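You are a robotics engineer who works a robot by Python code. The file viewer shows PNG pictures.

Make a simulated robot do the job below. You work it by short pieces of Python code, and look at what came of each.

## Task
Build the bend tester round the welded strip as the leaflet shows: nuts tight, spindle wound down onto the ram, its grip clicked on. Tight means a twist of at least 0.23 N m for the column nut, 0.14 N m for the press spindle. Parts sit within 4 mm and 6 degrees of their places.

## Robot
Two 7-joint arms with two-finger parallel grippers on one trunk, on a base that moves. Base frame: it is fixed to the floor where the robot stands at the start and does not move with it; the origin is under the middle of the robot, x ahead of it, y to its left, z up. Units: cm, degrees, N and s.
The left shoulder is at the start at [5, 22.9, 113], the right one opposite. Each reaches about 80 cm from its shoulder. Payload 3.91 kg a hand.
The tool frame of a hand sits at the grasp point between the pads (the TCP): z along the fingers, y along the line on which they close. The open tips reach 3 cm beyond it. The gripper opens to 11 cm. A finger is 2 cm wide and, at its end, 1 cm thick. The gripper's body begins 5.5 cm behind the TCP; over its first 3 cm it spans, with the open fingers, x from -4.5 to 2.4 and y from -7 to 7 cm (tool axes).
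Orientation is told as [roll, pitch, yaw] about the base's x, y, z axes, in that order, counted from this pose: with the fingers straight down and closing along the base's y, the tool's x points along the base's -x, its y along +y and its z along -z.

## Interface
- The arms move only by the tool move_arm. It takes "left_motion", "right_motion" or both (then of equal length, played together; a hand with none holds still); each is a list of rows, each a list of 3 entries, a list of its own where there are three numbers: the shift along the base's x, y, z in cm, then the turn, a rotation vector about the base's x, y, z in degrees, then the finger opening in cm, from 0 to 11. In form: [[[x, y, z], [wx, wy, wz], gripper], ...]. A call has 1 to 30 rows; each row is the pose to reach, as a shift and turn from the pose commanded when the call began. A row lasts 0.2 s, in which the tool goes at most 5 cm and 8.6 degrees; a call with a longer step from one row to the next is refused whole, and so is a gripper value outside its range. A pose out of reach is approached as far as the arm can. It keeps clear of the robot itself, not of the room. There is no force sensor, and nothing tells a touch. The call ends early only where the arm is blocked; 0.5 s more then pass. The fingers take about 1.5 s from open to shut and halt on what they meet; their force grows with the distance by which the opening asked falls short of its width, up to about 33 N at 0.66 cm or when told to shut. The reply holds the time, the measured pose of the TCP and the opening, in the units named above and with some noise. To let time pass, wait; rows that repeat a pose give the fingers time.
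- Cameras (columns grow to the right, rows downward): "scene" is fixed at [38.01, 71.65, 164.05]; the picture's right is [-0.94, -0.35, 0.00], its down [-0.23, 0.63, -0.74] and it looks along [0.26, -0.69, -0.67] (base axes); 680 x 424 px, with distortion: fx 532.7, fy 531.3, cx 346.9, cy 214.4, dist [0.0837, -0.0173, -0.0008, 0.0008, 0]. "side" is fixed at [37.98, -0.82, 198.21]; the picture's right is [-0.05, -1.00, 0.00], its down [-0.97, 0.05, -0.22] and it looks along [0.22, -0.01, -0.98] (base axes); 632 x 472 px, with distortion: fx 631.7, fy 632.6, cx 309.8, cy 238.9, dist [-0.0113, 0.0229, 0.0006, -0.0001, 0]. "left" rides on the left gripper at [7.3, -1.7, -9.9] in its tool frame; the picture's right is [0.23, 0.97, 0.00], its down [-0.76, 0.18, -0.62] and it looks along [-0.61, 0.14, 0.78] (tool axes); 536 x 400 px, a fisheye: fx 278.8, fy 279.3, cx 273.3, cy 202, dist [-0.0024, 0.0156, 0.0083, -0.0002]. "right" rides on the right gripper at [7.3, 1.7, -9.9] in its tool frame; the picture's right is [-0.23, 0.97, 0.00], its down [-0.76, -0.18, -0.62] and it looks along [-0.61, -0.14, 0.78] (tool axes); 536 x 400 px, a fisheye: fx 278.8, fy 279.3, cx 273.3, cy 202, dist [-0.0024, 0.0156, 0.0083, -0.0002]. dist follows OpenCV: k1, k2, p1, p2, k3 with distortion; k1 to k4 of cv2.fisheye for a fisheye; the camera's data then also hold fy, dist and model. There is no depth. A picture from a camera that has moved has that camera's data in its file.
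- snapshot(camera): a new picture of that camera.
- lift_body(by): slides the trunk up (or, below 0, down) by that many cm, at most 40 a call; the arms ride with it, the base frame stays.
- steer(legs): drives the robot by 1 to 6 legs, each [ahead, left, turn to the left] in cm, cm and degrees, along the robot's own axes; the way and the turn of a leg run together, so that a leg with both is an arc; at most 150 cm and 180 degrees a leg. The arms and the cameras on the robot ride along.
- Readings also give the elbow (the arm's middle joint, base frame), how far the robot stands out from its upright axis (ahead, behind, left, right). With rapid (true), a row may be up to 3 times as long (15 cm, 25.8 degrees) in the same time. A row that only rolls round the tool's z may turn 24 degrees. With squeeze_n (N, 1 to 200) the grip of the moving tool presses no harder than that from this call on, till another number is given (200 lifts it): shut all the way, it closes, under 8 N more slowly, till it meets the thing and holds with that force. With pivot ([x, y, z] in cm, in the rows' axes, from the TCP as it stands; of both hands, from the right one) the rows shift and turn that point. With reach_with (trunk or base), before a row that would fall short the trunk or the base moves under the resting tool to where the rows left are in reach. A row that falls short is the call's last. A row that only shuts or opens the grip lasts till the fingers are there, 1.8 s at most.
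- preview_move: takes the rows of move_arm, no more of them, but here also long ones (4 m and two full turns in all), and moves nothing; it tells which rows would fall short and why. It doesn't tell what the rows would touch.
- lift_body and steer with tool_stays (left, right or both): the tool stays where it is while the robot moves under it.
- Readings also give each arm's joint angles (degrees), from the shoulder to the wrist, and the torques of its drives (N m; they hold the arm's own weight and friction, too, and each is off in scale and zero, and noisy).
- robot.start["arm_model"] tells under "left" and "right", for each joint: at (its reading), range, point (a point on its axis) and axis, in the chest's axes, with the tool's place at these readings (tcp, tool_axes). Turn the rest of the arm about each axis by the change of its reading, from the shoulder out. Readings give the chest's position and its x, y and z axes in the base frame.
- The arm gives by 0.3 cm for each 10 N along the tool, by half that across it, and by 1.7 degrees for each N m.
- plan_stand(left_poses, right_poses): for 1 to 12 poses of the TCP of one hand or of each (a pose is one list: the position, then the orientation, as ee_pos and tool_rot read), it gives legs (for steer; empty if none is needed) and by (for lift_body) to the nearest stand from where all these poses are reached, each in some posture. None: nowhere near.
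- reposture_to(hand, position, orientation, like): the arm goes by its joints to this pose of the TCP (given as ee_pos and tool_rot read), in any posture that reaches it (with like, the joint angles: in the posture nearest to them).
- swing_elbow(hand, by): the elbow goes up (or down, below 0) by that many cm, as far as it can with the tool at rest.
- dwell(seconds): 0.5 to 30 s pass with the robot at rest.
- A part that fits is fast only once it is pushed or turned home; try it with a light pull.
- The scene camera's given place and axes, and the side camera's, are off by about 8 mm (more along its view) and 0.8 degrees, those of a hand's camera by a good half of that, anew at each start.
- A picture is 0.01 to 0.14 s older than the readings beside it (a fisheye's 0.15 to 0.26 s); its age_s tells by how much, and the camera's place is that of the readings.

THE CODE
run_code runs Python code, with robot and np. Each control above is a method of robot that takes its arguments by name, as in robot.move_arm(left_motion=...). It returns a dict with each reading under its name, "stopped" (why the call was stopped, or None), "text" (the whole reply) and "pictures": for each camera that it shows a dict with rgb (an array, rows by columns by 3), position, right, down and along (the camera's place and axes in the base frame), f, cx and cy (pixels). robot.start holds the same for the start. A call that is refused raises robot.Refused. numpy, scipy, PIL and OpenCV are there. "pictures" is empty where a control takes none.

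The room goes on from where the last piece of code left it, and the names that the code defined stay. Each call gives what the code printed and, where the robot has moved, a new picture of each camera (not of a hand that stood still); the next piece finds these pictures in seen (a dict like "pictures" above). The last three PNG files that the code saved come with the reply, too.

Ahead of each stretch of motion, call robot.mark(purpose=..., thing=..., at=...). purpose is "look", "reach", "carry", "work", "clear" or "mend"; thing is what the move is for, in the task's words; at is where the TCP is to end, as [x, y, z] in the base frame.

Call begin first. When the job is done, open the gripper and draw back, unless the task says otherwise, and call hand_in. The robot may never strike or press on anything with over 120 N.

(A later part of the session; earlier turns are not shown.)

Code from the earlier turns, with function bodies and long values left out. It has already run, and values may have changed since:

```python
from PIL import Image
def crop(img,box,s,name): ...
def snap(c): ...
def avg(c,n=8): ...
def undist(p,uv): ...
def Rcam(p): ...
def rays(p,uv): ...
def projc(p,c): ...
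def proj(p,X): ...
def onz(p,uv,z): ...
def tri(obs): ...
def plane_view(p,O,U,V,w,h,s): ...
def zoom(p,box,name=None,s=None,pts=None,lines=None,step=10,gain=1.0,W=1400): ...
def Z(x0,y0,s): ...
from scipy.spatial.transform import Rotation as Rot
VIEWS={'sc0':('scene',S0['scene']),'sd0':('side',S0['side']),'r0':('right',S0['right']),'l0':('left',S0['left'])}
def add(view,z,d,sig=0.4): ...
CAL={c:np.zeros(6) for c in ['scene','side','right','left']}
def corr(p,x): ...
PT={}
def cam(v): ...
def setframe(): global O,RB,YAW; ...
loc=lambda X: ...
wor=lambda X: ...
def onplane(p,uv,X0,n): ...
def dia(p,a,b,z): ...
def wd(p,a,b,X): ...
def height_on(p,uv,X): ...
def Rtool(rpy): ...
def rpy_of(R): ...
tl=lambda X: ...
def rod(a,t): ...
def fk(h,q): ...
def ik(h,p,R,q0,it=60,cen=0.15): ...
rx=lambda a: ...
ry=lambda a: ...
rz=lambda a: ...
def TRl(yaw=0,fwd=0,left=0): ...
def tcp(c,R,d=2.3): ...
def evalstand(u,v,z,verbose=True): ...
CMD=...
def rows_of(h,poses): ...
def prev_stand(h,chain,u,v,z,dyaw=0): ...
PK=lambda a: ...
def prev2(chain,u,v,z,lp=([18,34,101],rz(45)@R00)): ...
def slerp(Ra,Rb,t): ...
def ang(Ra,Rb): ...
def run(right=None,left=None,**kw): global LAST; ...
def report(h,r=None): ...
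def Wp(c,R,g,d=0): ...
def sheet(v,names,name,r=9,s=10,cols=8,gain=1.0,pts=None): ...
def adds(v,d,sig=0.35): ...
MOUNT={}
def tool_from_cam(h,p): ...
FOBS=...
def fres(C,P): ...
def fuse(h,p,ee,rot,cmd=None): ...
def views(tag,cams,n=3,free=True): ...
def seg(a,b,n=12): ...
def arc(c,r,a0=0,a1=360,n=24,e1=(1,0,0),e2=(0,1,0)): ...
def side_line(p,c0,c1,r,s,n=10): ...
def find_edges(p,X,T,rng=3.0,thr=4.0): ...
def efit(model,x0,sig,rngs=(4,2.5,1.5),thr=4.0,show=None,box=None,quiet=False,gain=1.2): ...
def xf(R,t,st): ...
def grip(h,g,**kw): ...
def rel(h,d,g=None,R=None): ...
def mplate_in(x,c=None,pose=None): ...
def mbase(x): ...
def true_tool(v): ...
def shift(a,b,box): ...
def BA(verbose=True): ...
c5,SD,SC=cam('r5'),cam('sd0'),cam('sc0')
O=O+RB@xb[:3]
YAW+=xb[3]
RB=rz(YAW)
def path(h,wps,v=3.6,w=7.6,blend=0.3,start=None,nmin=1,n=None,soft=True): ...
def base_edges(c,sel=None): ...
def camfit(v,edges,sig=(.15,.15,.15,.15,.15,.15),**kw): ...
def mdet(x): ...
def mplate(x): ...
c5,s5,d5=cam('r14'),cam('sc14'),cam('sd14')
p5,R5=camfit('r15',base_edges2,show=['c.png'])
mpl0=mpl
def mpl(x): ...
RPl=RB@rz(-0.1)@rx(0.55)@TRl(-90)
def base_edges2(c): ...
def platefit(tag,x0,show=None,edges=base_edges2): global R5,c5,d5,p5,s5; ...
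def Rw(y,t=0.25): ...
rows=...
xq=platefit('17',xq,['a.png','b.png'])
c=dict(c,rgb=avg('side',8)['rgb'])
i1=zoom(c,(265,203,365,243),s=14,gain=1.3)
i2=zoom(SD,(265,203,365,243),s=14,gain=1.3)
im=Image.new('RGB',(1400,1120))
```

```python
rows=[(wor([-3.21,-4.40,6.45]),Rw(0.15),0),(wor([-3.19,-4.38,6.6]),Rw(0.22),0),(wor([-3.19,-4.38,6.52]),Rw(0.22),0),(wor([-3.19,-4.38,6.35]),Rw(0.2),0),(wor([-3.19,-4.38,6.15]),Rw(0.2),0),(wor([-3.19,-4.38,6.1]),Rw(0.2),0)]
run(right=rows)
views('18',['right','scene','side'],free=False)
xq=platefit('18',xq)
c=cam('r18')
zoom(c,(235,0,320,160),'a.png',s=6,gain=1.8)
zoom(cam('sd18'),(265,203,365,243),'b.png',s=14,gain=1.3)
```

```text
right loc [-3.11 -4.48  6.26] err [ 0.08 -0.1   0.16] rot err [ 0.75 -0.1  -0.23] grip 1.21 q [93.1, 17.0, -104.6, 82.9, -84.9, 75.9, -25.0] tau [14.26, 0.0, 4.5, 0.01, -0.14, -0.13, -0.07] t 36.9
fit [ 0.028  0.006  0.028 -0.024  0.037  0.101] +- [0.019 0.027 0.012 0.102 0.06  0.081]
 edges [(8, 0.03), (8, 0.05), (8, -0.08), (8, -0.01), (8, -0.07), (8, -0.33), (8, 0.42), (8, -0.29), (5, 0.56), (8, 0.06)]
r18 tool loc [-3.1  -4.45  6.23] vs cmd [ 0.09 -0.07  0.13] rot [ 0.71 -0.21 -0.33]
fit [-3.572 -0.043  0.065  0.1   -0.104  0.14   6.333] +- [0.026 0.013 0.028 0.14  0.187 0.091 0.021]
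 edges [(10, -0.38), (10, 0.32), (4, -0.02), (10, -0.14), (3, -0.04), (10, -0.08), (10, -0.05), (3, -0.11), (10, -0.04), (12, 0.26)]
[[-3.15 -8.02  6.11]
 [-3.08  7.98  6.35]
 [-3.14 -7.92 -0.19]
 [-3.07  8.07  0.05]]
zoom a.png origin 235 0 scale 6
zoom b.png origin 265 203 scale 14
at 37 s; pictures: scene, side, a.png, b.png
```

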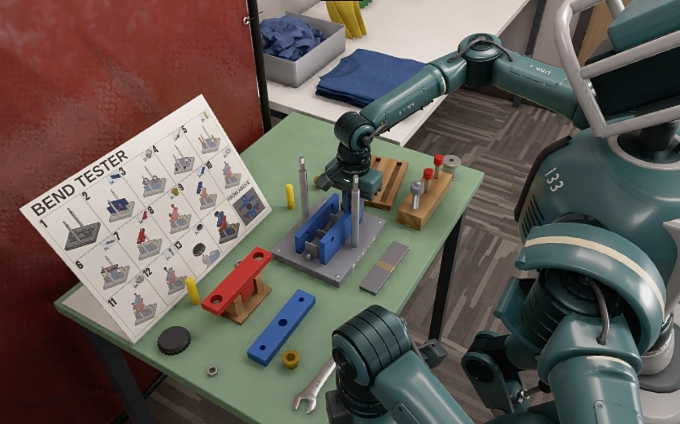

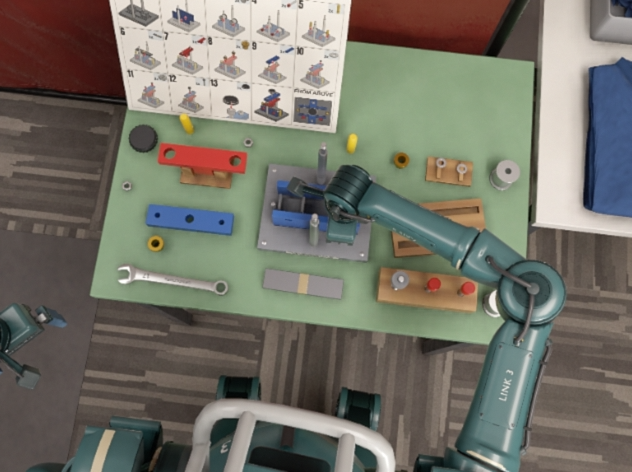

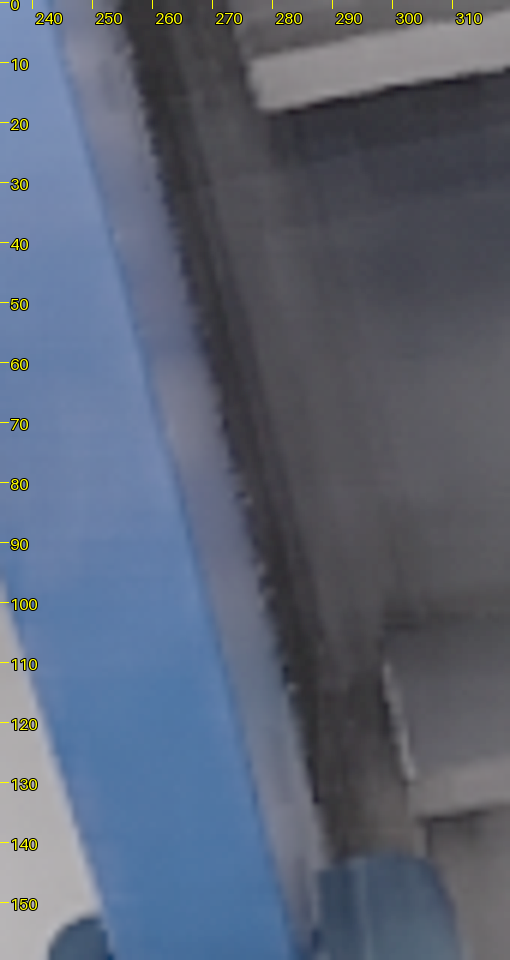

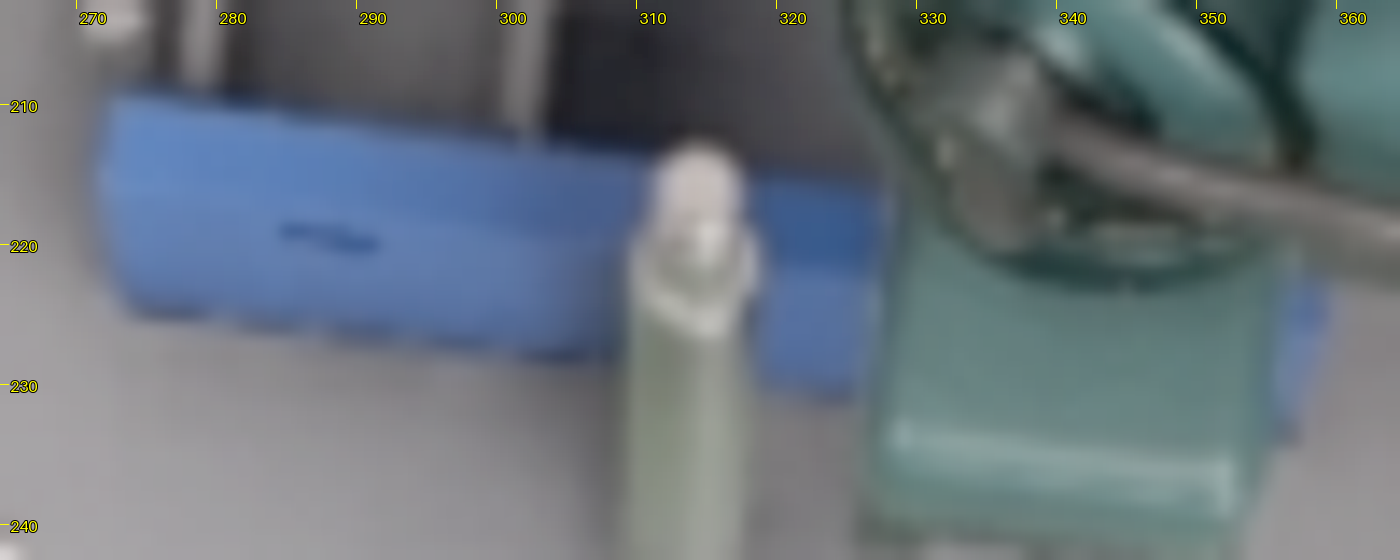

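```python
rows=[(wor([-3.21,-4.48,6.14]),Rw(0.35,.3),0),(wor([-3.21,-4.56,6.14]),Rw(0.45,.3),0),(wor([-3.21,-4.58,6.05]),Rw(0.45,.2),0),(wor([-3.21,-4.54,5.85]),Rw(0.35,.1),0),(wor([-3.21,-4.50,5.7]),Rw(0.3,.1),0),(wor([-3.21,-4.50,5.68]),Rw(0.3,.1),0)]
run(right=rows)
views('19',['right','scene','side'],free=False)
xq=platefit('19',xq)
```

```text
right loc [-3.22 -4.46  5.67] err [-0.01  0.04 -0.01] rot err [ 0.5  -0.2  -0.23] grip 1.21 q [92.7, 16.9, -105.1, 82.9, -85.5, 75.7, -24.9] tau [14.5, 0.35, 4.04, 0.07, 0.52, 0.54, -0.27] t 38.2
fit [ 0.105  0.041 -0.037  0.052  0.036  0.039] +- [0.018 0.027 0.011 0.103 0.058 0.076]
 edges [(8, 0.01), (8, 0.05), (8, 0.02), (8, 0.04), (8, -0.04), (8, -0.3), (8, 0.93), (8, -0.2), (3, 0.56), (8, 0.06)]
r19 tool loc [-3.13 -4.49  5.72] vs cmd [0.08 0.01 0.04] rot [ 0.51 -0.25 -0.18]
fit [-3.622 -0.035  0.081 -2.419 -0.135  0.106  6.324] +- [0.03  0.012 0.029 0.336 0.19  0.082 0.022]
 edges [(9, -0.15), (10, 0.13), (4, 0.06), (10, -0.1), (3, 0.14), (10, 0.18), (10, 0.2), (3, 0.19), (10, -0.01), (12, -0.15)]
[[-3.16 -8.12  5.6 ]
 [-3.16  7.88  5.73]
 [-2.87 -8.06 -0.69]
 [-2.87  7.94 -0.56]]
at 38 s; pictures: scene, right, side
```

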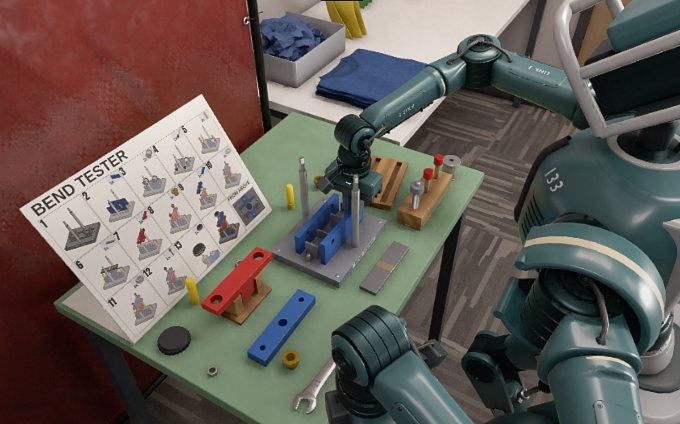

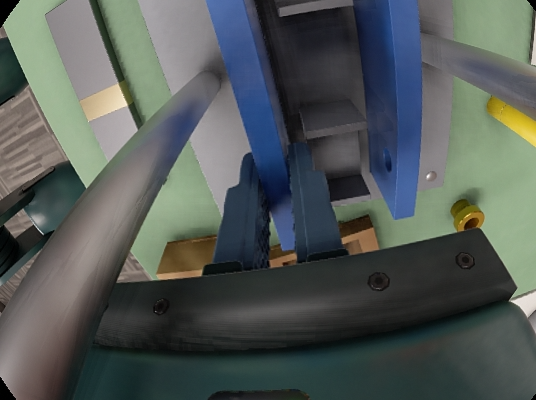

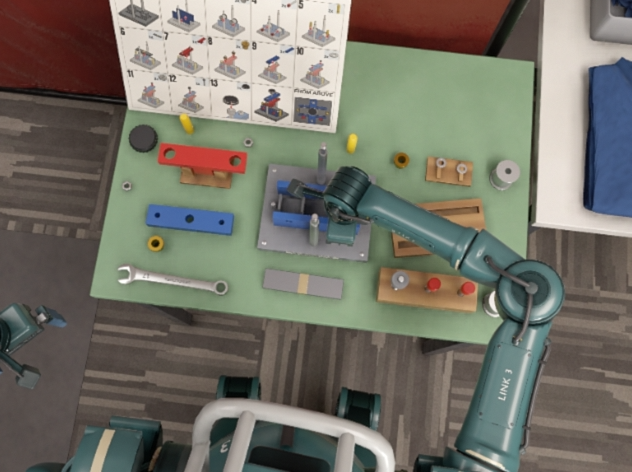

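```python
robot.mark(purpose='work',thing='side plate',at=wor([-3.15,-4.45,5.0]).tolist())
run(right=path('right',[(wor([-3.18,-4.45,4.65]),Rw(0.2,0.1),0)],v=0.5))
views('20',['right','scene','side'],free=False)
def mpl(x):
    M=mpl0(x); del M[3]; return M
xq[3]=0; xq=platefit('20',xq)
zoom(cam('r12'),(100,160,200,250),'a.png',s=10,gain=1.3)
zoom(cam('r12'),(380,150,480,245),'b.png',s=10,gain=1.3)
```

```text
right loc [-3.12 -4.36  4.92] err [0.06 0.09 0.27] rot err [-0.2  -0.   -0.13] grip 1.21 q [92.0, 16.1, -105.5, 81.9, -85.9, 75.6, -25.0] tau [12.67, 0.31, 2.95, -0.14, -0.05, -0.16, -0.05] t 39.5
fit [ 0.001  0.108 -0.002  0.097  0.112 -0.038] +- [0.019 0.027 0.01  0.108 0.063 0.072]
 edges [(8, -0.05), (8, 0.07), (8, -0.05), (8, 0.1), (8, -0.13), (8, -0.18), (8, 0.7), (8, -0.28), (3, 0.48), (8, 0.0)]
r20 tool loc [-3.11 -4.44  5.  ] vs cmd [0.07 0.01 0.35] rot [-0.15 -0.05 -0.04]
fit [-3.598 -0.042  0.072 -0.022  0.136  0.194  6.324] +- [0.027 0.012 0.027 0.148 0.19  0.091 0.02 ]
 edges [(10, -0.46), (10, 0.27), (4, 0.02), (10, -0.12), (3, 0.0), (10, -0.11), (10, 0.04), (3, 0.04), (10, -0.04)]
[[-3.14 -8.03  4.93]
 [-3.13  7.97  4.95]
 [-3.13 -8.02 -1.37]
 [-3.12  7.98 -1.35]]
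zoom a.png origin 100 160 scale 10
zoom b.png origin 380 150 scale 10
at 40 s; pictures: scene, right, side, a.png, b.png
```

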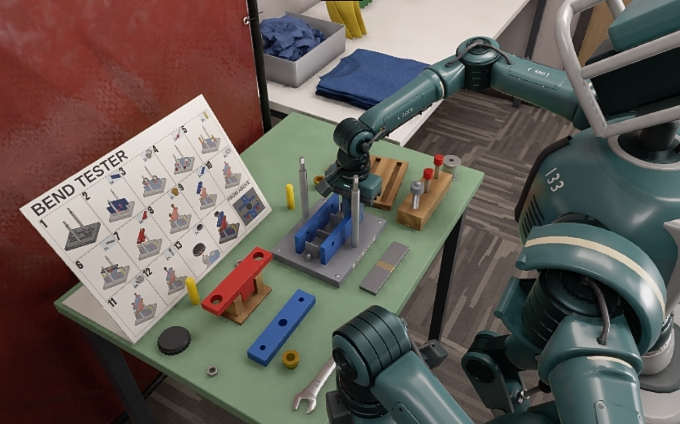

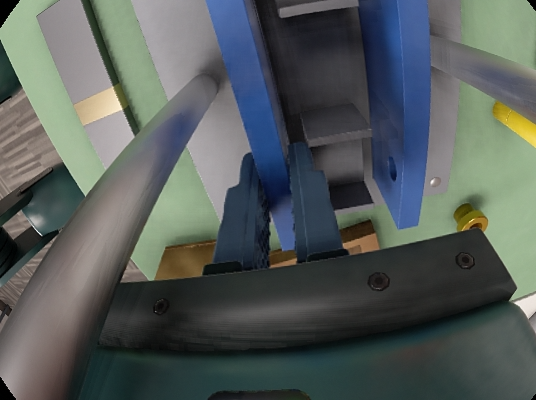

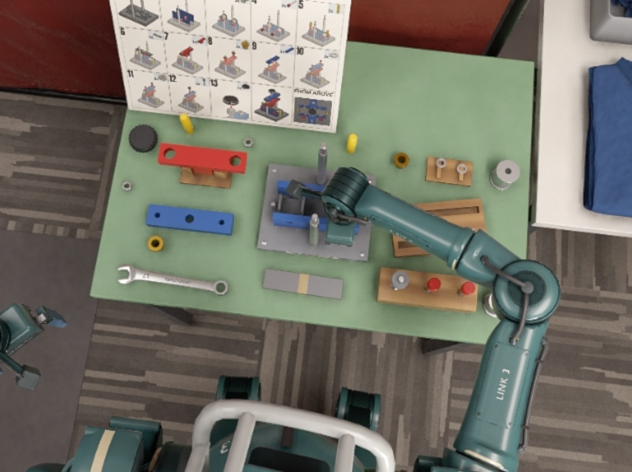

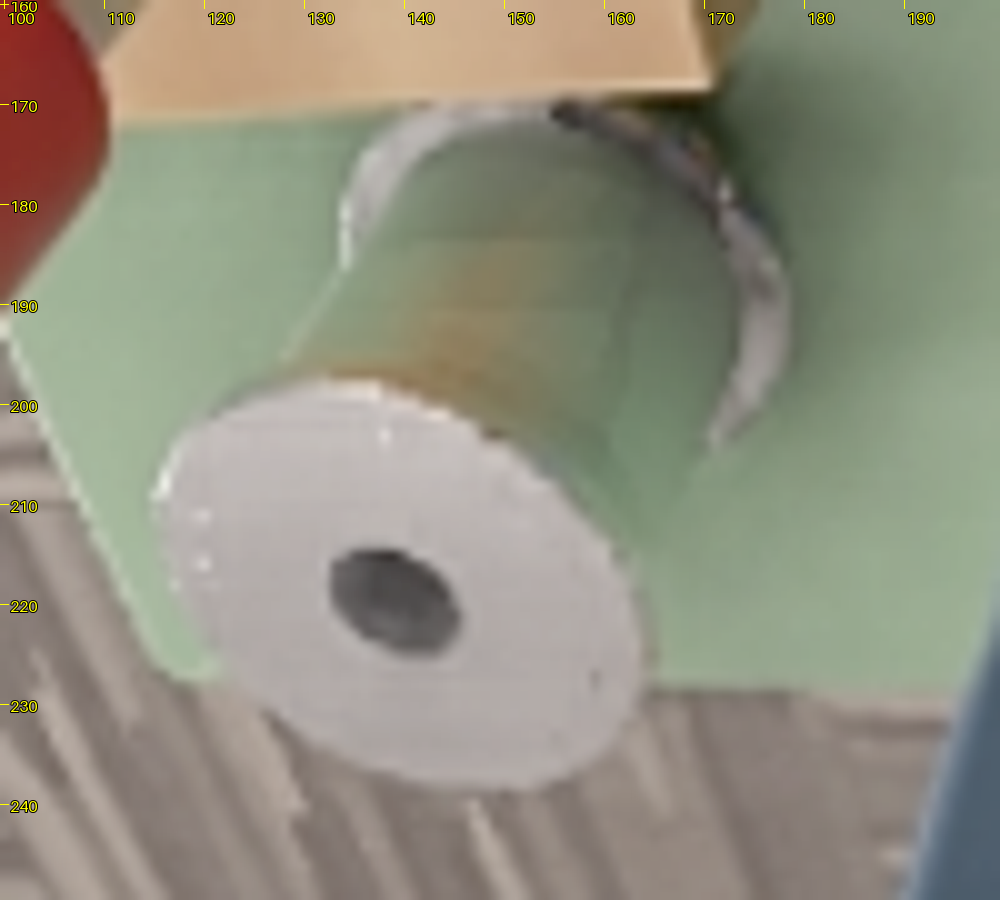

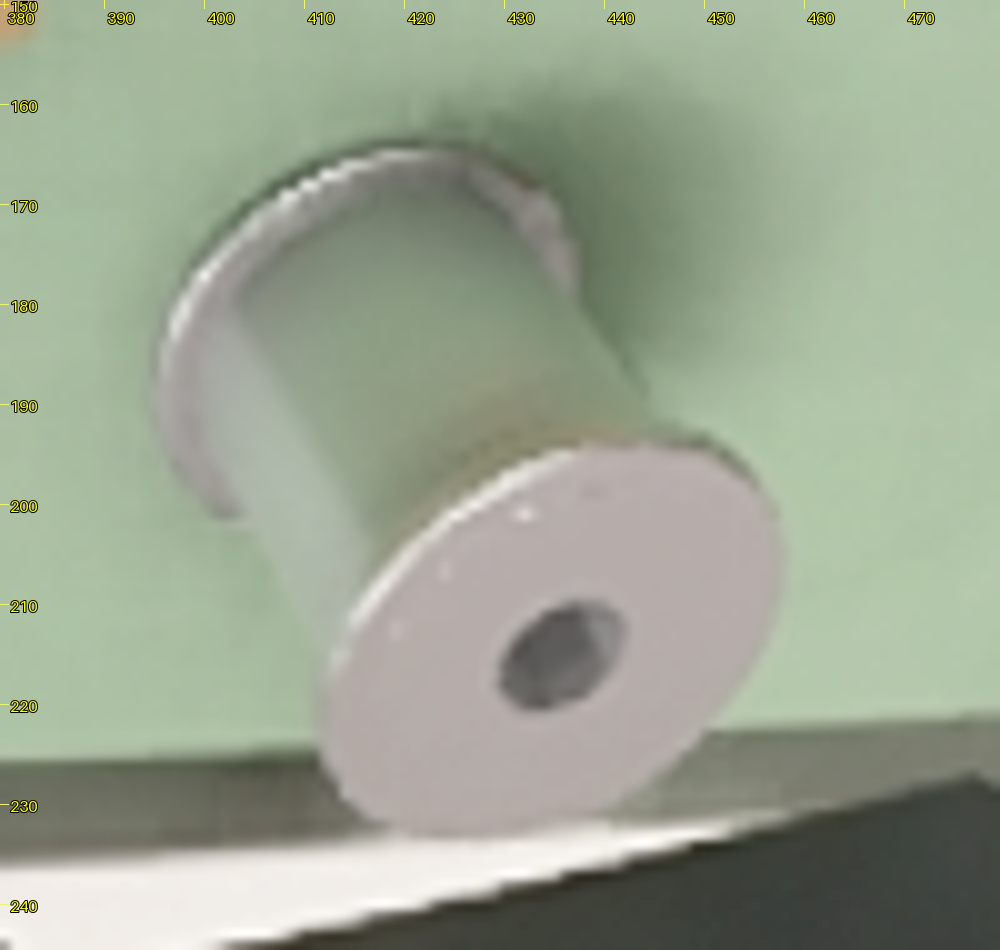

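```python
c12,c14,c4=cam('r12'),cam('r14'),cam('r4')
def mrol(x):
    M=[]; zt,rf,rh,rb,Hh=x[4:9]
    for c in(c12,):
        for k,xy in enumerate((x[:2],x[2:4])):
            t=np.r_[xy,zt]; d=np.degrees(np.arctan2(*(t-c['position'])[1::-1]))
            M+=[(c,)+arc(t,rf,d-70,d+70,14),(c,)+arc(t,rh,n=12)]
            if k==1: M+=[(c,)+side_line(c,t-[0,0,1.8],t-[0,0,3.6],rb,s,6) for s in(-1,1)]+[(c,)+arc(t-[0,0,Hh],rf,d+180-75,d+180+40,12)]
    for c in(SD,):
        for xy in(x[:2],x[2:4]): M+=[(c,)+arc(np.r_[xy,zt],rh,n=10)]
    return M
SD=cam('sd0')
xr=efit(mrol,np.r_[PT['rolN'][:2],PT['rolF'][:2],PT['rolN'][2],2.35,.6,1.9,4.7],[.2,.2,.2,.2,.05,.2,.1,.2,.3],rngs=(3,2),show=['a.png'])
print(loc(np.r_[xr[:2],xr[4]]),loc(np.r_[xr[2:4],xr[4]]))
print('table',loc(tri([(SC,Z(260,110,6)(1345,376)),(c12,Z(100,160,10)(160,678)),(cam('r0'),Z(160,110,6)(0,66))])[0]))
```

```text
fit [ 51.034 -36.842  75.757 -41.06   84.888   2.243   0.602   1.915   4.579] +- [0.028 0.027 0.024 0.034 0.034 0.016 0.009 0.015 0.039]
 edges [(14, 0.02), (12, -0.05), (14, -0.06), (12, -0.14), (6, -0.01), (6, -0.11), (12, 0.04), (10, 0.26), (10, 0.13)]
zoom None origin 100 149 scale 2
[-13.6  -35.25   2.96] [ 11.49 -35.25   2.96]
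table [-20.81 -40.67  -1.83]
at 40 s; pictures: a.png
```

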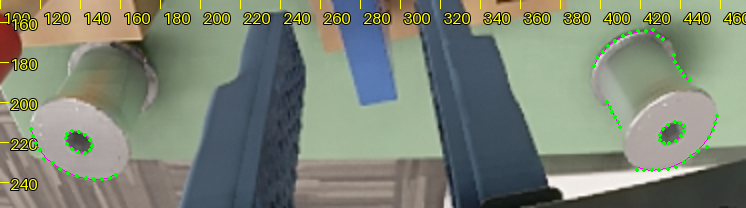

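```python
def boxpts(lo,hi,st=0.35):
    g=[np.linspace(a,b,max(2,int(np.ceil((b-a)/st))+1)) for a,b in zip(lo,hi)]; P=np.stack(np.meshgrid(*g,indexing='ij'),-1).reshape(-1,3)
    return P[(np.isclose(P,lo)|np.isclose(P,hi)).any(1)]
def cylpts(r,z0,z1,st=.5):
    t=np.linspace(0,2*np.pi,40,endpoint=False); return np.array([[r*np.cos(a),r*np.sin(a),z] for a in t for z in np.arange(z0,z1+.01,st)])
def handpts(h,g):
    s=1 if h=='right' else -1; D={}
    D['finger']=np.concatenate([boxpts([-.97,g/2,-.3],[.97,g/2+.95,2.88],.2)*[1,k,1] for k in(-1,1)]+[boxpts([-1.15,g/2,-5.8],[1.15,g/2+1.5,-.3])*[1,k,1] for k in(-1,1)])
    D['body']=np.concatenate([boxpts([-2.3,-5.65,-10.7],[2.3,5.65,-5.7]),boxpts([-4.5,-1.9,-10.6],[-2.3,1.9,-6.4]),cylpts(3.5,-16,-10.6),cylpts(4.8,-23.5,-15.5)])
    m=MOUNT[h]; D['cam']=np.concatenate([boxpts([-1.45,-1.45,-2.6],[1.45,1.45,0])@Rcam(m).T+m['position'],boxpts([3,-.6,-13.4],[7,.6,-11.9])@rz(13.1*s).T])
    return D
def sd_box(P,lo,hi):
    c=(np.array(lo)+hi)/2; q=np.abs(P-c)-(np.array(hi)-lo)/2; return np.linalg.norm(np.maximum(q,0),axis=1)+np.minimum(q.max(1),0)
def sd_cyl(P,c,r,z0,z1,ax=2):
    o=[i for i in range(3) if i!=ax]; q=np.c_[np.linalg.norm(P[:,o]-c,axis=1)-r,np.abs(P[:,ax]-(z0+z1)/2)-(z1-z0)/2]; return np.linalg.norm(np.maximum(q,0),axis=1)+np.minimum(q.max(1),0)
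B=lambda lo,hi:(lambda P:sd_box(P,lo,hi)); Cy=lambda c,r,z0,z1,ax=2:(lambda P:sd_cyl(P,c,r,z0,z1,ax))
OB=dict(table=B([-20.8,-40.7,-5],[30,40.5,-1.8]),white=B([3,-120,-5],[120,-42,-1.8]),base=B([-8.5,-10.5,-2],[8.5,10.5,0]),plF=B([2.5,-8,0],[3.7,8,4.93]),plN=B([-3.7,-8,0],[-2.5,8,4.93]),
 block=B([-15.9,-30.8,-2],[-9.6,-12.6,2.2]),rack=B([-7,-33.5,-2],[5,-14,-.3]),wrack=B([9.3,-29,-2],[14.3,-20.3,0]),ram=B([4.5,14,-2],[8.5,30.7,5.1]),cross=B([-6.4,15.8,-2],[-2.3,32.3,0]),strip=B([-16,-6.4,-2],[-11.9,8.6,-1.05]))
for k,u in(('F',6.15),('N',-6.15)): OB['col'+k]=Cy([u,.05],.77,0,15.4); OB['stud'+k]=Cy([u,.05],.5,15,18.9)
for i,v in enumerate((-7.35,-3,2.65,7)): OB['wall%d'%i]=B([-1.55,v,0],[1.55,v+.35,3.66])
for k,r,z in(('pin1',1.15,8.15),('pin2',1.15,8.15),('spin',1.5,8.95),('yelR',.85,5),('yelL',.85,5),('rolN',2.25,3),('rolF',2.25,3),('bushR',1.5,.35),('bushL',1.5,.35),('grip',2.9,-.5)): OB[k]=Cy(loc(PT[k])[:2],r,-2,z)
OB['leaflet']=lambda P:np.where((P[:,1]>-2.5)&(P[:,1]<41)&(P[:,2]<27),((16.9-P[:,0])+0.57*(P[:,2]+1.5))*0.869,np.maximum(((16.9-P[:,0])+0.57*(P[:,2]+1.5))*0.869,np.maximum(np.maximum(-2-P[:,1],P[:,1]-40.5),P[:,2]-27)))
def clear(h,poses,skip=(),extra=None,top=5,quiet=False):
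    best={}
    for i,(p,R,g) in enumerate(poses):
        D=handpts(h,max(g,0))
        if extra is not None: D['load']=extra
        for part,P in D.items():
            Q=loc(P@R.T+p)
            for k,f in OB.items():
                if k in skip or (part,k) in skip: continue
                d=f(Q).min()
                if d<best.get((part,k),(99,))[0]: best[(part,k)]=(d,i)
    out=sorted(best.items(),key=lambda a:a[1][0])[:top]
    if not quiet: print('clearance',['%s-%s %.2f @%d'%(a,b,d,i) for (a,b),(d,i) in out])
    return out
def roller_grasp(phi,d=0.6,ac=0.1):
    # roller centre and axis (towards its top at the pick) in the tool frame
    s,c=np.sin(np.radians(phi)),np.cos(np.radians(phi)); a=np.array([-s,0,c]); hh=np.array([c,0,s])
    corner=np.array([.96,0,2.86]); lo=-d*c/s; hi=min(d*s/c,1.92*s)
    return corner-d*hh+a*((lo+hi)/2-ac),-a
for phi,beta in[(45,15),(45,13),(60,13),(68,11),(72,9)]:
    ctr,ax=roller_grasp(phi); R=TRl(0,90-phi,beta)
    for z in np.arange(4.3,5.6,.05):
        o=clear('right',[Wp(np.array([0,-5,z])-R@ctr,R,4.2)],quiet=True,top=30)
        if min(d for (a,b),(d,i) in o if a=='finger')>0.1: break
    print(phi,beta,ctr,'axis z',z); clear('right',[Wp(np.array([0,-5,z])-R@ctr,R,4.2)])
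    R2=TRl(0,90-phi,-beta); clear('right',[Wp(np.array([0,5,z])-R2@ctr,R2,4.2)])
    R=rz(-30)@TRl(-90,0,phi); clear('right',[Wp(np.array([11.49,-35.25,.57])-R@ctr,R,6)],skip=('rolF',))
```

```text
45 15 [0.61 0.   2.37] axis z 5.049999999999997
clearance ['finger-wall0 0.12 @0', 'body-colN 0.15 @0', 'finger-plN 0.87 @0', 'finger-plF 1.03 @0', 'body-studN 1.32 @0']
clearance ['body-colN 0.06 @0', 'finger-wall3 0.12 @0', 'finger-plN 0.87 @0', 'finger-plF 1.03 @0', 'body-studN 1.23 @0']
clearance ['finger-table 0.89 @0', 'finger-rack 2.56 @0', 'finger-white 3.51 @0', 'finger-wrack 3.88 @0', 'body-white 4.96 @0']
45 13 [0.61 0.   2.37] axis z 4.9499999999999975
clearance ['body-colN -0.05 @0', 'finger-wall0 0.13 @0', 'finger-plN 0.88 @0', 'finger-plF 1.03 @0', 'body-studN 1.05 @0']
clearance ['body-colN -0.15 @0', 'finger-wall3 0.13 @0', 'finger-plN 0.88 @0', 'body-studN 0.96 @0', 'finger-plF 1.03 @0']
clearance ['finger-table 0.89 @0', 'finger-rack 2.56 @0', 'finger-white 3.51 @0', 'finger-wrack 3.88 @0', 'body-white 4.96 @0']
60 13 [0.45 0.   2.46] axis z 4.9499999999999975
clearance ['finger-wall0 0.13 @0', 'body-colN 0.27 @0', 'body-studN 1.06 @0', 'finger-plF 1.06 @0', 'finger-wall1 1.16 @0']
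clearance ['finger-wall3 0.13 @0', 'body-colN 0.17 @0', 'body-studN 0.96 @0', 'finger-plF 1.06 @0', 'finger-wall2 1.16 @0']
clearance ['finger-table 0.93 @0', 'body-white 2.52 @0', 'finger-rack 2.55 @0', 'finger-white 2.94 @0', 'body-table 3.47 @0']
68 11 [0.25 0.   2.5 ] axis z 4.849999999999998
clearance ['finger-wall0 0.11 @0', 'body-colN 0.46 @0', 'body-studN 0.79 @0', 'finger-wall1 0.98 @0', 'finger-plF 1.22 @0']
clearance ['finger-wall3 0.11 @0', 'body-colN 0.38 @0', 'body-studN 0.69 @0', 'finger-wall2 0.98 @0', 'finger-plF 1.22 @0']
clearance ['finger-table 1.09 @0', 'body-white 1.30 @0', 'finger-rack 2.51 @0', 'body-table 2.63 @0', 'finger-white 2.68 @0']
72 9 [0.09 0.   2.51] axis z 4.799999999999998
clearance ['finger-wall0 0.14 @0', 'body-colN 0.43 @0', 'body-studN 0.68 @0', 'finger-wall1 0.85 @0', 'finger-plN 1.32 @0']
clearance ['finger-wall3 0.14 @0', 'body-colN 0.35 @0', 'body-studN 0.59 @0', 'finger-wall2 0.85 @0', 'finger-plN 1.32 @0']
clearance ['body-white 0.75 @0', 'finger-table 1.24 @0', 'body-table 2.30 @0', 'finger-rack 2.46 @0', 'finger-white 2.58 @0']
at 40 s; pictures: none, as the robot has not moved
```

```python
PHI=68; CTR,AX=roller_grasp(PHI)
def at_obj(c,R,g,off): return Wp(np.array(c,float)-R@off,R,g)
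RN=np.array([-13.6,-35.25,.57]); RF=np.array([11.49,-35.25,.57])
def pk(a,phi=PHI): return rz(a)@TRl(-90,0,phi)
def hd(a): return rz(a)@[0,1.,0]
RL=TRl(0,90-PHI,-12.5); RR=TRl(0,90-PHI,12)
for a,b in[(-25,-45),(-40,-55),(-15,-35)]:
    chain=[Wp([-3.15,-4.45,13.5],TRl(-90),3),at_obj(RN-5*hd(a)+[0,0,14],pk(a,55),6,CTR),at_obj(RN-4*hd(a)+[0,0,2],pk(a),6,CTR),at_obj(RN,pk(a),6,CTR),at_obj(RN+[0,0,14],pk(a),4,CTR),at_obj([0,5,15],RL,4,CTR),at_obj([0,5,4.9],RL,4,CTR),at_obj([0,5,15],RL,4,CTR),
       at_obj(RF-4*hd(b)+[0,0,6],pk(b),6,CTR),at_obj(RF,pk(b),6,CTR),at_obj(RF+[0,0,10],pk(b),6,CTR),at_obj([0,-5,9],RR,4,CTR),at_obj([0,-5,4.9],RR,4,CTR)]
    print(a,b,robot.preview_move(right_motion=rows_of('right',chain))['text'])
    clear('right',[chain[3]],skip=('rolN',)); clear('right',[chain[9]],skip=('rolF',))
```

```text
-25 -45 every row is in reach
clearance ['finger-table 1.09 @0', 'finger-block 2.44 @0', 'body-table 3.12 @0', 'finger-rack 4.21 @0', 'finger-pin2 5.24 @0']
clearance ['finger-table 1.09 @0', 'body-white 1.30 @0', 'body-table 1.33 @0', 'finger-rack 1.48 @0', 'finger-white 2.52 @0']
-40 -55 every row is in reach
clearance ['finger-table 1.09 @0', 'finger-block 1.47 @0', 'body-table 1.79 @0', 'finger-pin2 4.37 @0', 'finger-rack 5.15 @0']
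clearance ['finger-table 1.09 @0', 'finger-rack 1.22 @0', 'body-table 1.30 @0', 'body-white 1.30 @0', 'finger-white 2.47 @0']
-15 -35 every row is in reach
clearance ['finger-table 1.09 @0', 'finger-block 3.08 @0', 'body-table 3.39 @0', 'finger-rack 3.67 @0', 'finger-pin2 5.78 @0']
clearance ['finger-table 1.09 @0', 'body-white 1.30 @0', 'finger-rack 2.09 @0', 'body-table 2.12 @0', 'finger-white 2.61 @0']
at 40 s; pictures: scene, side
```

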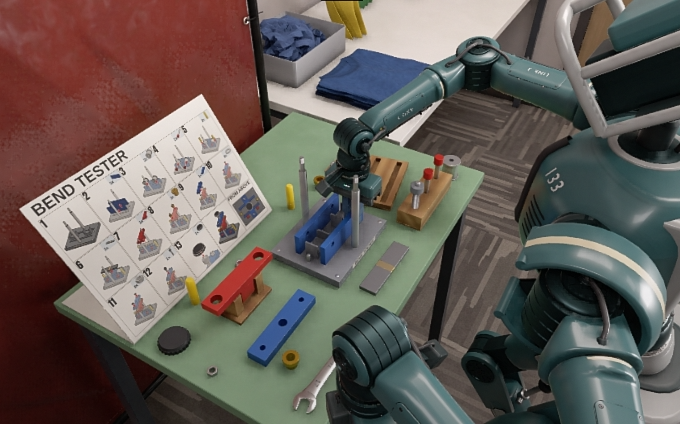

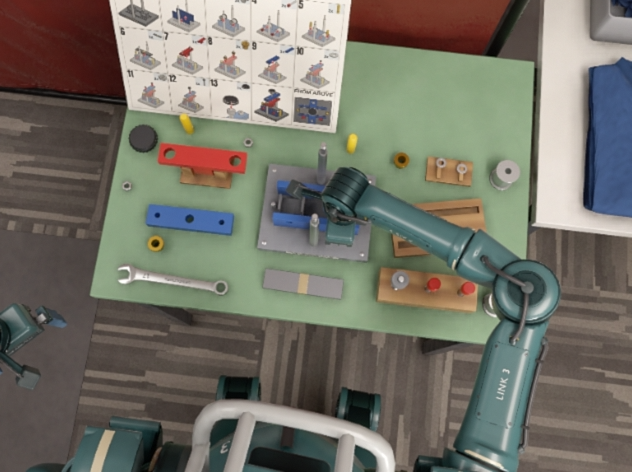

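```python
robot.mark(purpose='clear',thing='side plate',at=wor([-3.15,-4.45,12]).tolist())
run(right=[rel('right',[0,0,0.3])]); grip('right',2.2)
A=-25
G=at_obj(RN,pk(A),6.2,CTR)
robot.mark(purpose='reach',thing='roller',at=G[0].tolist())
wps=[Wp([-3.15,-4.45,13],TRl(-90),2.4),Wp([-4.5,-16,15.5],TRl(-92,0,8),4),at_obj(RN-4*hd(A)+[0,0,11],pk(A,58),6.2,CTR),at_obj(RN-2.0*hd(A)+[0,0,1.6],pk(A),6.2,CTR)]
P_=path('right',wps); print(len(P_)); clear('right',P_[2:],top=6)
```

```text
right loc [-3.12 -4.36  4.93] err [ 0.06  0.09 -0.02] rot err [-0.2  -0.   -0.13] grip 1.21 q [92.1, 16.2, -105.5, 82.0, -85.9, 75.6, -25.0] tau [15.22, 0.57, 4.34, 0.17, 0.2, 0.0, -0.11] t 40.1
right loc [-3.03 -4.53  4.97] err [ 0.15 -0.08  0.02] rot err [-0.2  -0.   -0.23] grip 2.18 q [92.0, 16.2, -105.5, 82.0, -86.0, 75.5, -25.0] tau [14.49, 0.17, 4.56, 0.12, 0.04, -0.11, -0.11] t 40.8
20
clearance ['finger-rolN 1.14 @17', 'body-studN 2.07 @0', 'finger-table 2.69 @17', 'finger-pin2 2.72 @8', 'finger-colN 2.94 @0', 'body-colN 3.06 @0']
at 41 s; pictures: scene, right, side
```

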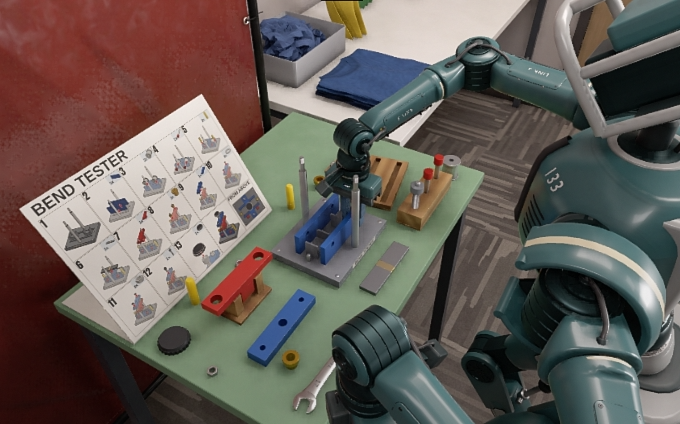

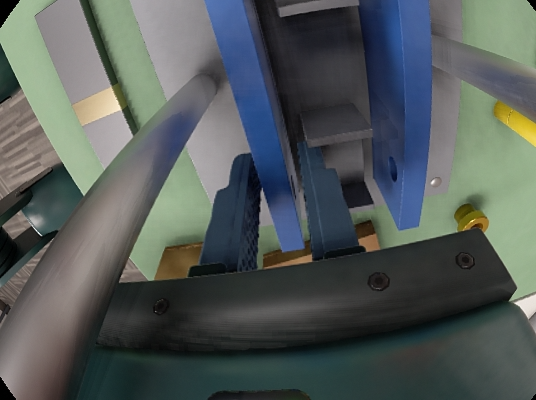

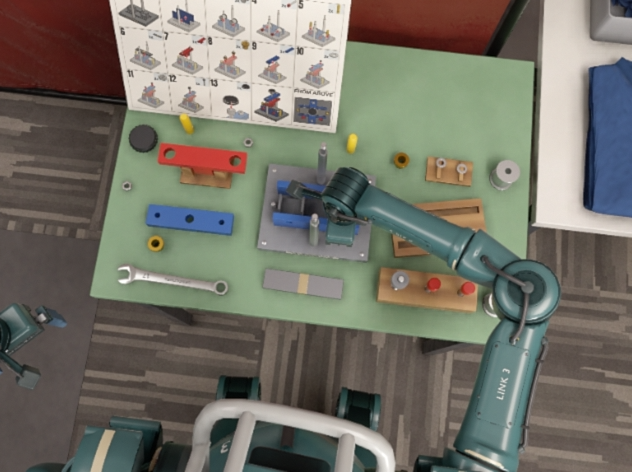

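```python
run(right=P_)
views('21',['right','scene','side'])
sheet('r21','rolN pin1 pin2 spin rolF bushR wash1 wash2 stNR stFR bNR boNR'.split(),'a.png',s=4)
```

```text
right loc [-15.35 -39.24   2.85] err [ 0.11  0.01 -0.02] rot err [-0.02 -0.03  0.08] grip 6.17 q [76.1, 89.7, -116.5, 91.6, -1.9, 55.4, -124.9] tau [4.27, 1.65, 3.63, 0.37, 1.08, 0.27, -0.13] t 45.2
at 45 s; pictures: scene, right, side, a.png
```

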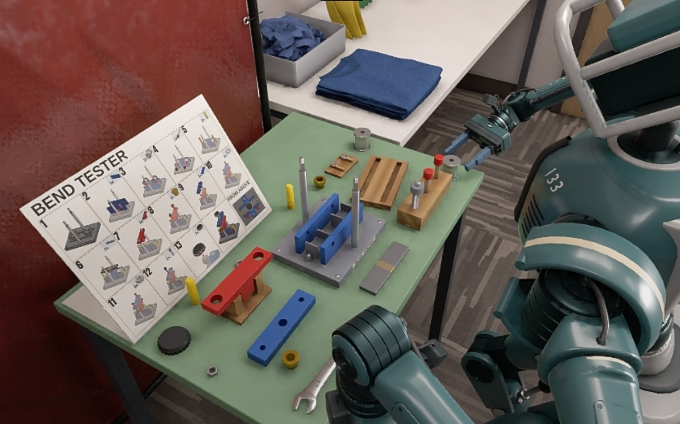

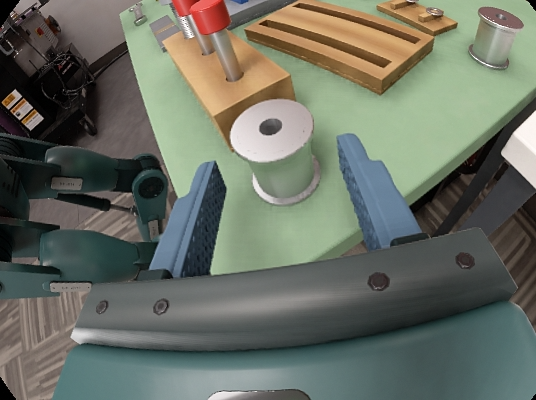

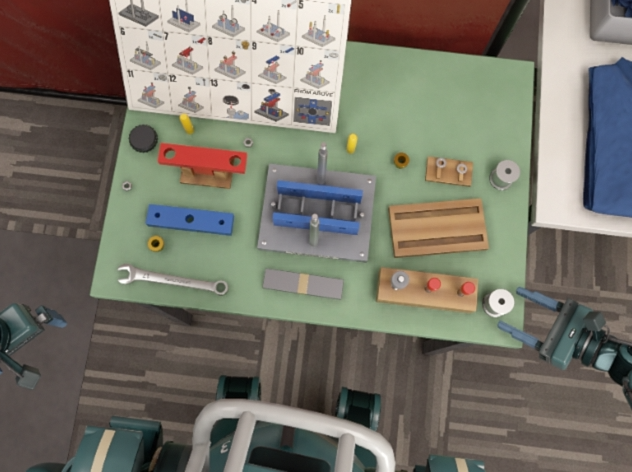

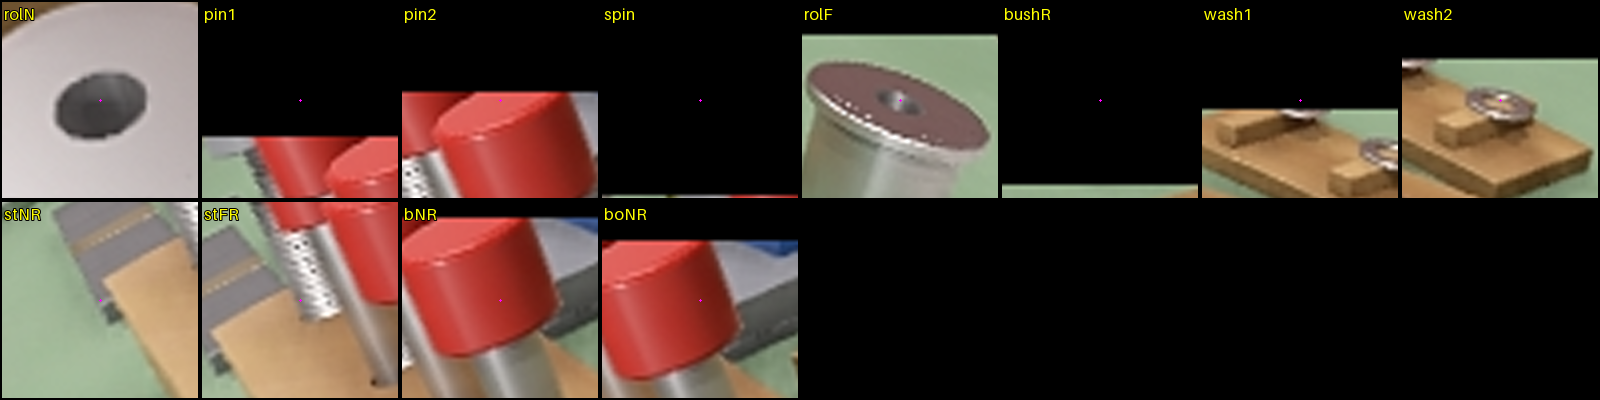

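```python
adds('r21',dict(rolN=(100,105),rolF=(898,102),wash2=(1501,103)),0.3)
FOBS['right']=FOBS['right']
Oold=O.copy(); SG=BA(); setframe(); c5,SD,SC=cam('r5'),cam('sd0'),cam('sc0')
xb=efit(mbase,[0,0,0,0,8.5,10.5,2.48,3.74,8.04],[.1,.1,.03,.5,.02,.02,.2,.2,.2],rngs=(2,1.5))
O=O+RB@xb[:3]; YAW+=xb[3]; RB=rz(YAW); print(O,O-Oold,YAW,SG['rolN'])
def roller_model(c,t,R,parts='thb'):
    # t: centre, R[:,2]: axis towards the face that the camera sees
    ax=R[:,2]; e1=R[:,0]; e2=R[:,1]; w=(t-c['position']); d=np.degrees(np.arctan2(w@e2,w@e1)); M=[]
    top=t+2.39*ax
    if 't' in parts: M+=[(c,)+arc(top,2.25,d-75,d+75,16,e1,e2)]
    if 'h' in parts: M+=[(c,)+arc(top,.6,0,360,16,e1,e2)]
    if 'b' in parts: M+=[(c,)+arc(t-2.39*ax,2.25,d+180-65,d+180+65,14,e1,e2)]
    if 's' in parts: M+=[(c,)+side_line(c,t+.5*ax,t-1.2*ax,1.9,s,6) for s in(-1,1)]
    return M
c=cam('r21')
x=efit(lambda x:roller_model(c,x[:3],np.eye(3),'thbs'),PT['rolN']-[0,0,2.39],[.2,.2,.2],show=['a.png'])
pt,Rt=true_tool('r21'); print(loc(x),'tool',(x-pt)@Rt,'cmd err',(pt-CMD['right'][0])@RB)
```

```text
scene [ 0.08  0.62 -0.31 -0.04 -0.06  0.02] +- [0.24 0.22 0.19 0.1  0.11 0.1 ]
side [-0.04 -0.12 -0.71  0.37  0.28 -0.15] +- [0.28 0.29 0.14 0.14 0.13 0.07]
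right [-0.25 -0.14  0.22 -0.19 -0.03 -0.08] +- [0.02 0.05 0.06 0.07 0.06 0.06]
left [ 0.32 -0.2  -0.11  0.02  0.28 -0.09] +- [0.03 0.05 0.07 0.09 0.08 0.07]
sc0 rms 0.29  [('cLF', [-0.5, -0.9])]
sd0 rms 0.19  []
r0 rms 0.32 [ 0.02  0.03  0.01 -0.01  0.02  0.01] []
l0 rms 0.29 [-0.01  0.01 -0.   -0.   -0.01 -0.  ] []
r1 rms 0.16 [-0.02 -0.04  0.01  0.   -0.02 -0.  ] []
l1 rms 0.19 [ 0.02  0.01 -0.01 -0.01  0.02  0.  ] []
r2 rms 0.15 [-0.01 -0.03 -0.04  0.05  0.03 -0.06] []
l2 rms 0.09 [ 0.03 -0.03  0.03  0.03  0.04  0.02] []
r3 rms 0.11 [-0.    0.05 -0.01 -0.02  0.01 -0.01] []
r4 rms 0.08 [ 0.07 -0.15  0.25 -0.09 -0.07 -0.01] []
r5 rms 0.13 [ 0.05  0.19  0.01 -0.05 -0.04  0.03] []
r12 rms 0.14 [-0.   -0.04  0.02  0.01 -0.01  0.01] []
r21 rms 0.11 [ 0.   -0.01 -0.02  0.01  0.01 -0.  ] []
fit [ 0.067 -0.013 -0.072 -0.141  8.507 10.492  2.483  3.75   8.041] +- [0.008 0.014 0.027 0.062 0.012 0.015 0.015 0.008 0.015]
 edges [(10, 0.03), (10, 0.01), (10, 0.02), (10, -0.07), (10, 0.03), (4, -0.1), (10, -0.07), (5, 0.09), (5, -0.16), (10, 0.11), (10, 0.02), (10, 0.08), (10, -0.06), (10, 0.02), (3, -0.03), (3, 0.06), (3, 0.09), (3, -0.05)]
[70.35 -4.38 81.88] [-0.01 -0.   -0.05] -9.655659768326016 [0.04 0.04 0.05]
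fit [ 51.107 -36.655  82.264] +- [0.012 0.023 0.023]
 edges [(16, 0.01), (16, -0.6), (14, 0.25), (6, 0.47), (6, -0.23)]
zoom None origin 215 83 scale 6
[-13.56 -35.04   0.38] tool [-0.64 -0.09  5.23] cmd err [ 0.05 -0.02  0.01]
at 45 s; pictures: a.png
```

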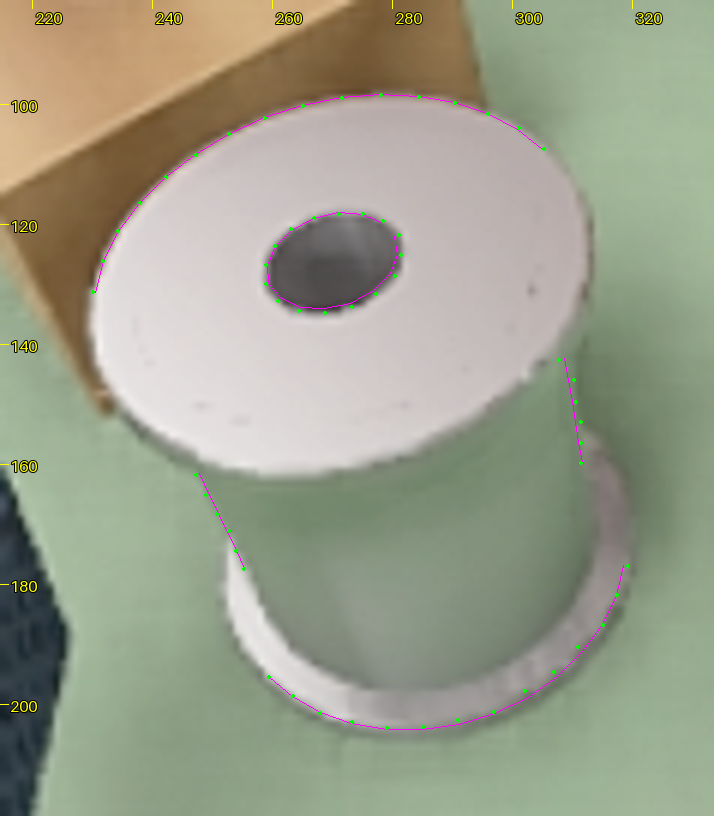

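```python
print(loc(PT['rolN']),loc(PT['rolF']))
c=cam('r21'); cs_=[cam('r21'),cam('r12'),cam('r4')]
def m(x):
    top=x[:3]; rf,rh,rb,H1=x[3:7]; M=[]
    for c in cs_:
        w=top-c['position']; d=np.degrees(np.arctan2(w[1],w[0]))
        M+=[(c,)+arc(top,rf,d-75,d+75,16),(c,)+arc(top,rh,0,360,16)]
    c=cs_[0]; w=top-c['position']; d=np.degrees(np.arctan2(w[1],w[0]))
    return M+[(c,)+arc(top-[0,0,H1],rf,d+180-65,d+180+65,14),(c,)+arc(top-[0,0,H1],rb,d+180-50,d+180+50,14)]+[(c,)+side_line(c,top-[0,0,1.9],top-[0,0,3.6],rb,s,6) for s in(-1,1)]
x=efit(m,np.r_[PT['rolN'],2.25,.61,1.9,4.6],[.05,.05,.05,.1,.1,.1,.2],rngs=(2,1.2),show=['a.png']); print(loc(x[:3]))
```

```text
[-13.61 -35.22   2.91] [ 11.43 -35.19   2.92]
fit [ 51.028 -36.819  84.795   2.257   0.612   1.879   4.472] +- [0.005 0.006 0.007 0.008 0.006 0.009 0.025]
 edges [(16, 0.1), (16, -0.12), (16, 0.11), (16, 0.02), (13, -0.05), (16, 0.13), (14, -0.24), (14, 0.09), (6, 0.48), (6, -0.08)]
zoom None origin 215 83 scale 6
[-13.61 -35.22   2.91]
at 45 s; pictures: a.png
```

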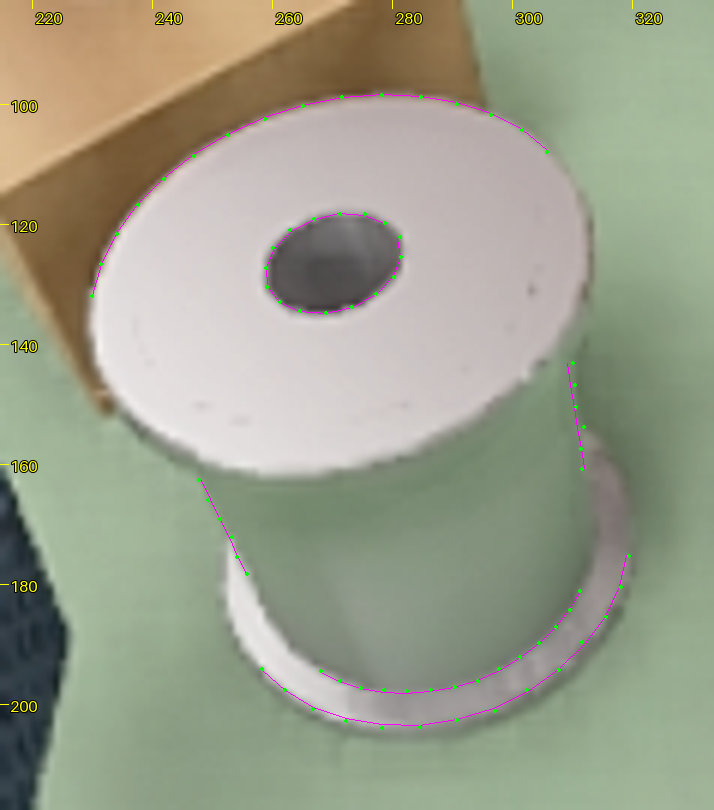

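```python
def roller_model(c,t,R,parts='thb'):
    ax=R[:,2]; e1=R[:,0]; e2=R[:,1]; w=(t-c['position']); d=np.degrees(np.arctan2(w@e2,w@e1)); M=[]
    top=t+2.35*ax
    if 't' in parts: M+=[(c,)+arc(top,2.257,d-75,d+75,16,e1,e2)]
    if 'h' in parts: M+=[(c,)+arc(top,.612,0,360,16,e1,e2)]
    if 'b' in parts: M+=[(c,)+arc(top-4.472*ax,2.257,d+180-30,d+180+30,10,e1,e2),(c,)+arc(top-4.472*ax,1.88,d+180-30,d+180+30,10,e1,e2)]
    return M
RN=np.array([-13.61,-35.22,.56]); RF=np.array([11.45,-35.2,.56])
G=at_obj(RN-[.05,0,0],pk(A),5.6,CTR)
run(right=path('right',[G],v=1.2))
grip('right',0)
robot.mark(purpose='carry',thing='roller',at=at_obj([0,5,4.9],RL,0,CTR)[0].tolist())
run(right=path('right',[rel('right',[0,-.8,10])],v=2.5))
views('22',['right','scene','side'])
RAX=ry(np.degrees(np.arctan2(AX[0],AX[2])))
def roller_in(v,x0,show=None,parts='thb'):
    h=VIEWS[v][0]; c=dict(corr(MOUNT[h],CAL[h]),rgb=VIEWS[v][1]['rgb'])
    return efit(lambda x:roller_model(c,x[:3],Rot.from_rotvec(np.radians([x[3],x[4],x[5]])).as_matrix()@RAX,parts),x0,[.2,.03,.2,.3,3,.3],show=show)
print(CTR,AX)
xr=roller_in('r22',np.r_[CTR,0,0,0],['a.png'])
```

```text
right loc [-14.56 -37.4    1.25] err [ 0.12  0.   -0.02] rot err [ 0.07 -0.08  0.06] grip 5.68 q [73.9, 86.1, -117.2, 91.5, 1.7, 52.3, -128.4] tau [5.14, 2.13, 3.66, 0.41, 0.9, 0.43, -0.03] t 47.0
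right loc [-14.57 -37.39   1.24] err [ 0.11  0.01 -0.03] rot err [ 0.08 -0.08  0.16] grip 3.77 q [73.9, 86.1, -117.2, 91.5, 1.7, 52.3, -128.5] tau [5.26, 2.65, 3.59, 0.58, 0.9, 0.37, -0.05] t 47.7
right loc [-14.62 -38.33  11.24] err [ 0.06 -0.13 -0.03] rot err [-0.09  0.04  0.16] grip 3.77 q [80.2, 97.3, -104.5, 100.7, -14.6, 55.6, -104.8] tau [5.87, 1.6, 5.67, 0.64, 2.03, 0.32, -0.07] t 49.4
[0.25 0.   2.5 ] [ 0.93 -0.   -0.37]
fit [ 0.281 -0.01   2.548  0.032  0.002  0.082] +- [0.011 0.009 0.019 0.293 0.23  0.239]
 edges [(16, 0.07), (16, -0.31), (10, 0.04), (10, 0.01)]
zoom None origin 204 83 scale 6
at 49 s; pictures: scene, right, side, a.png
```

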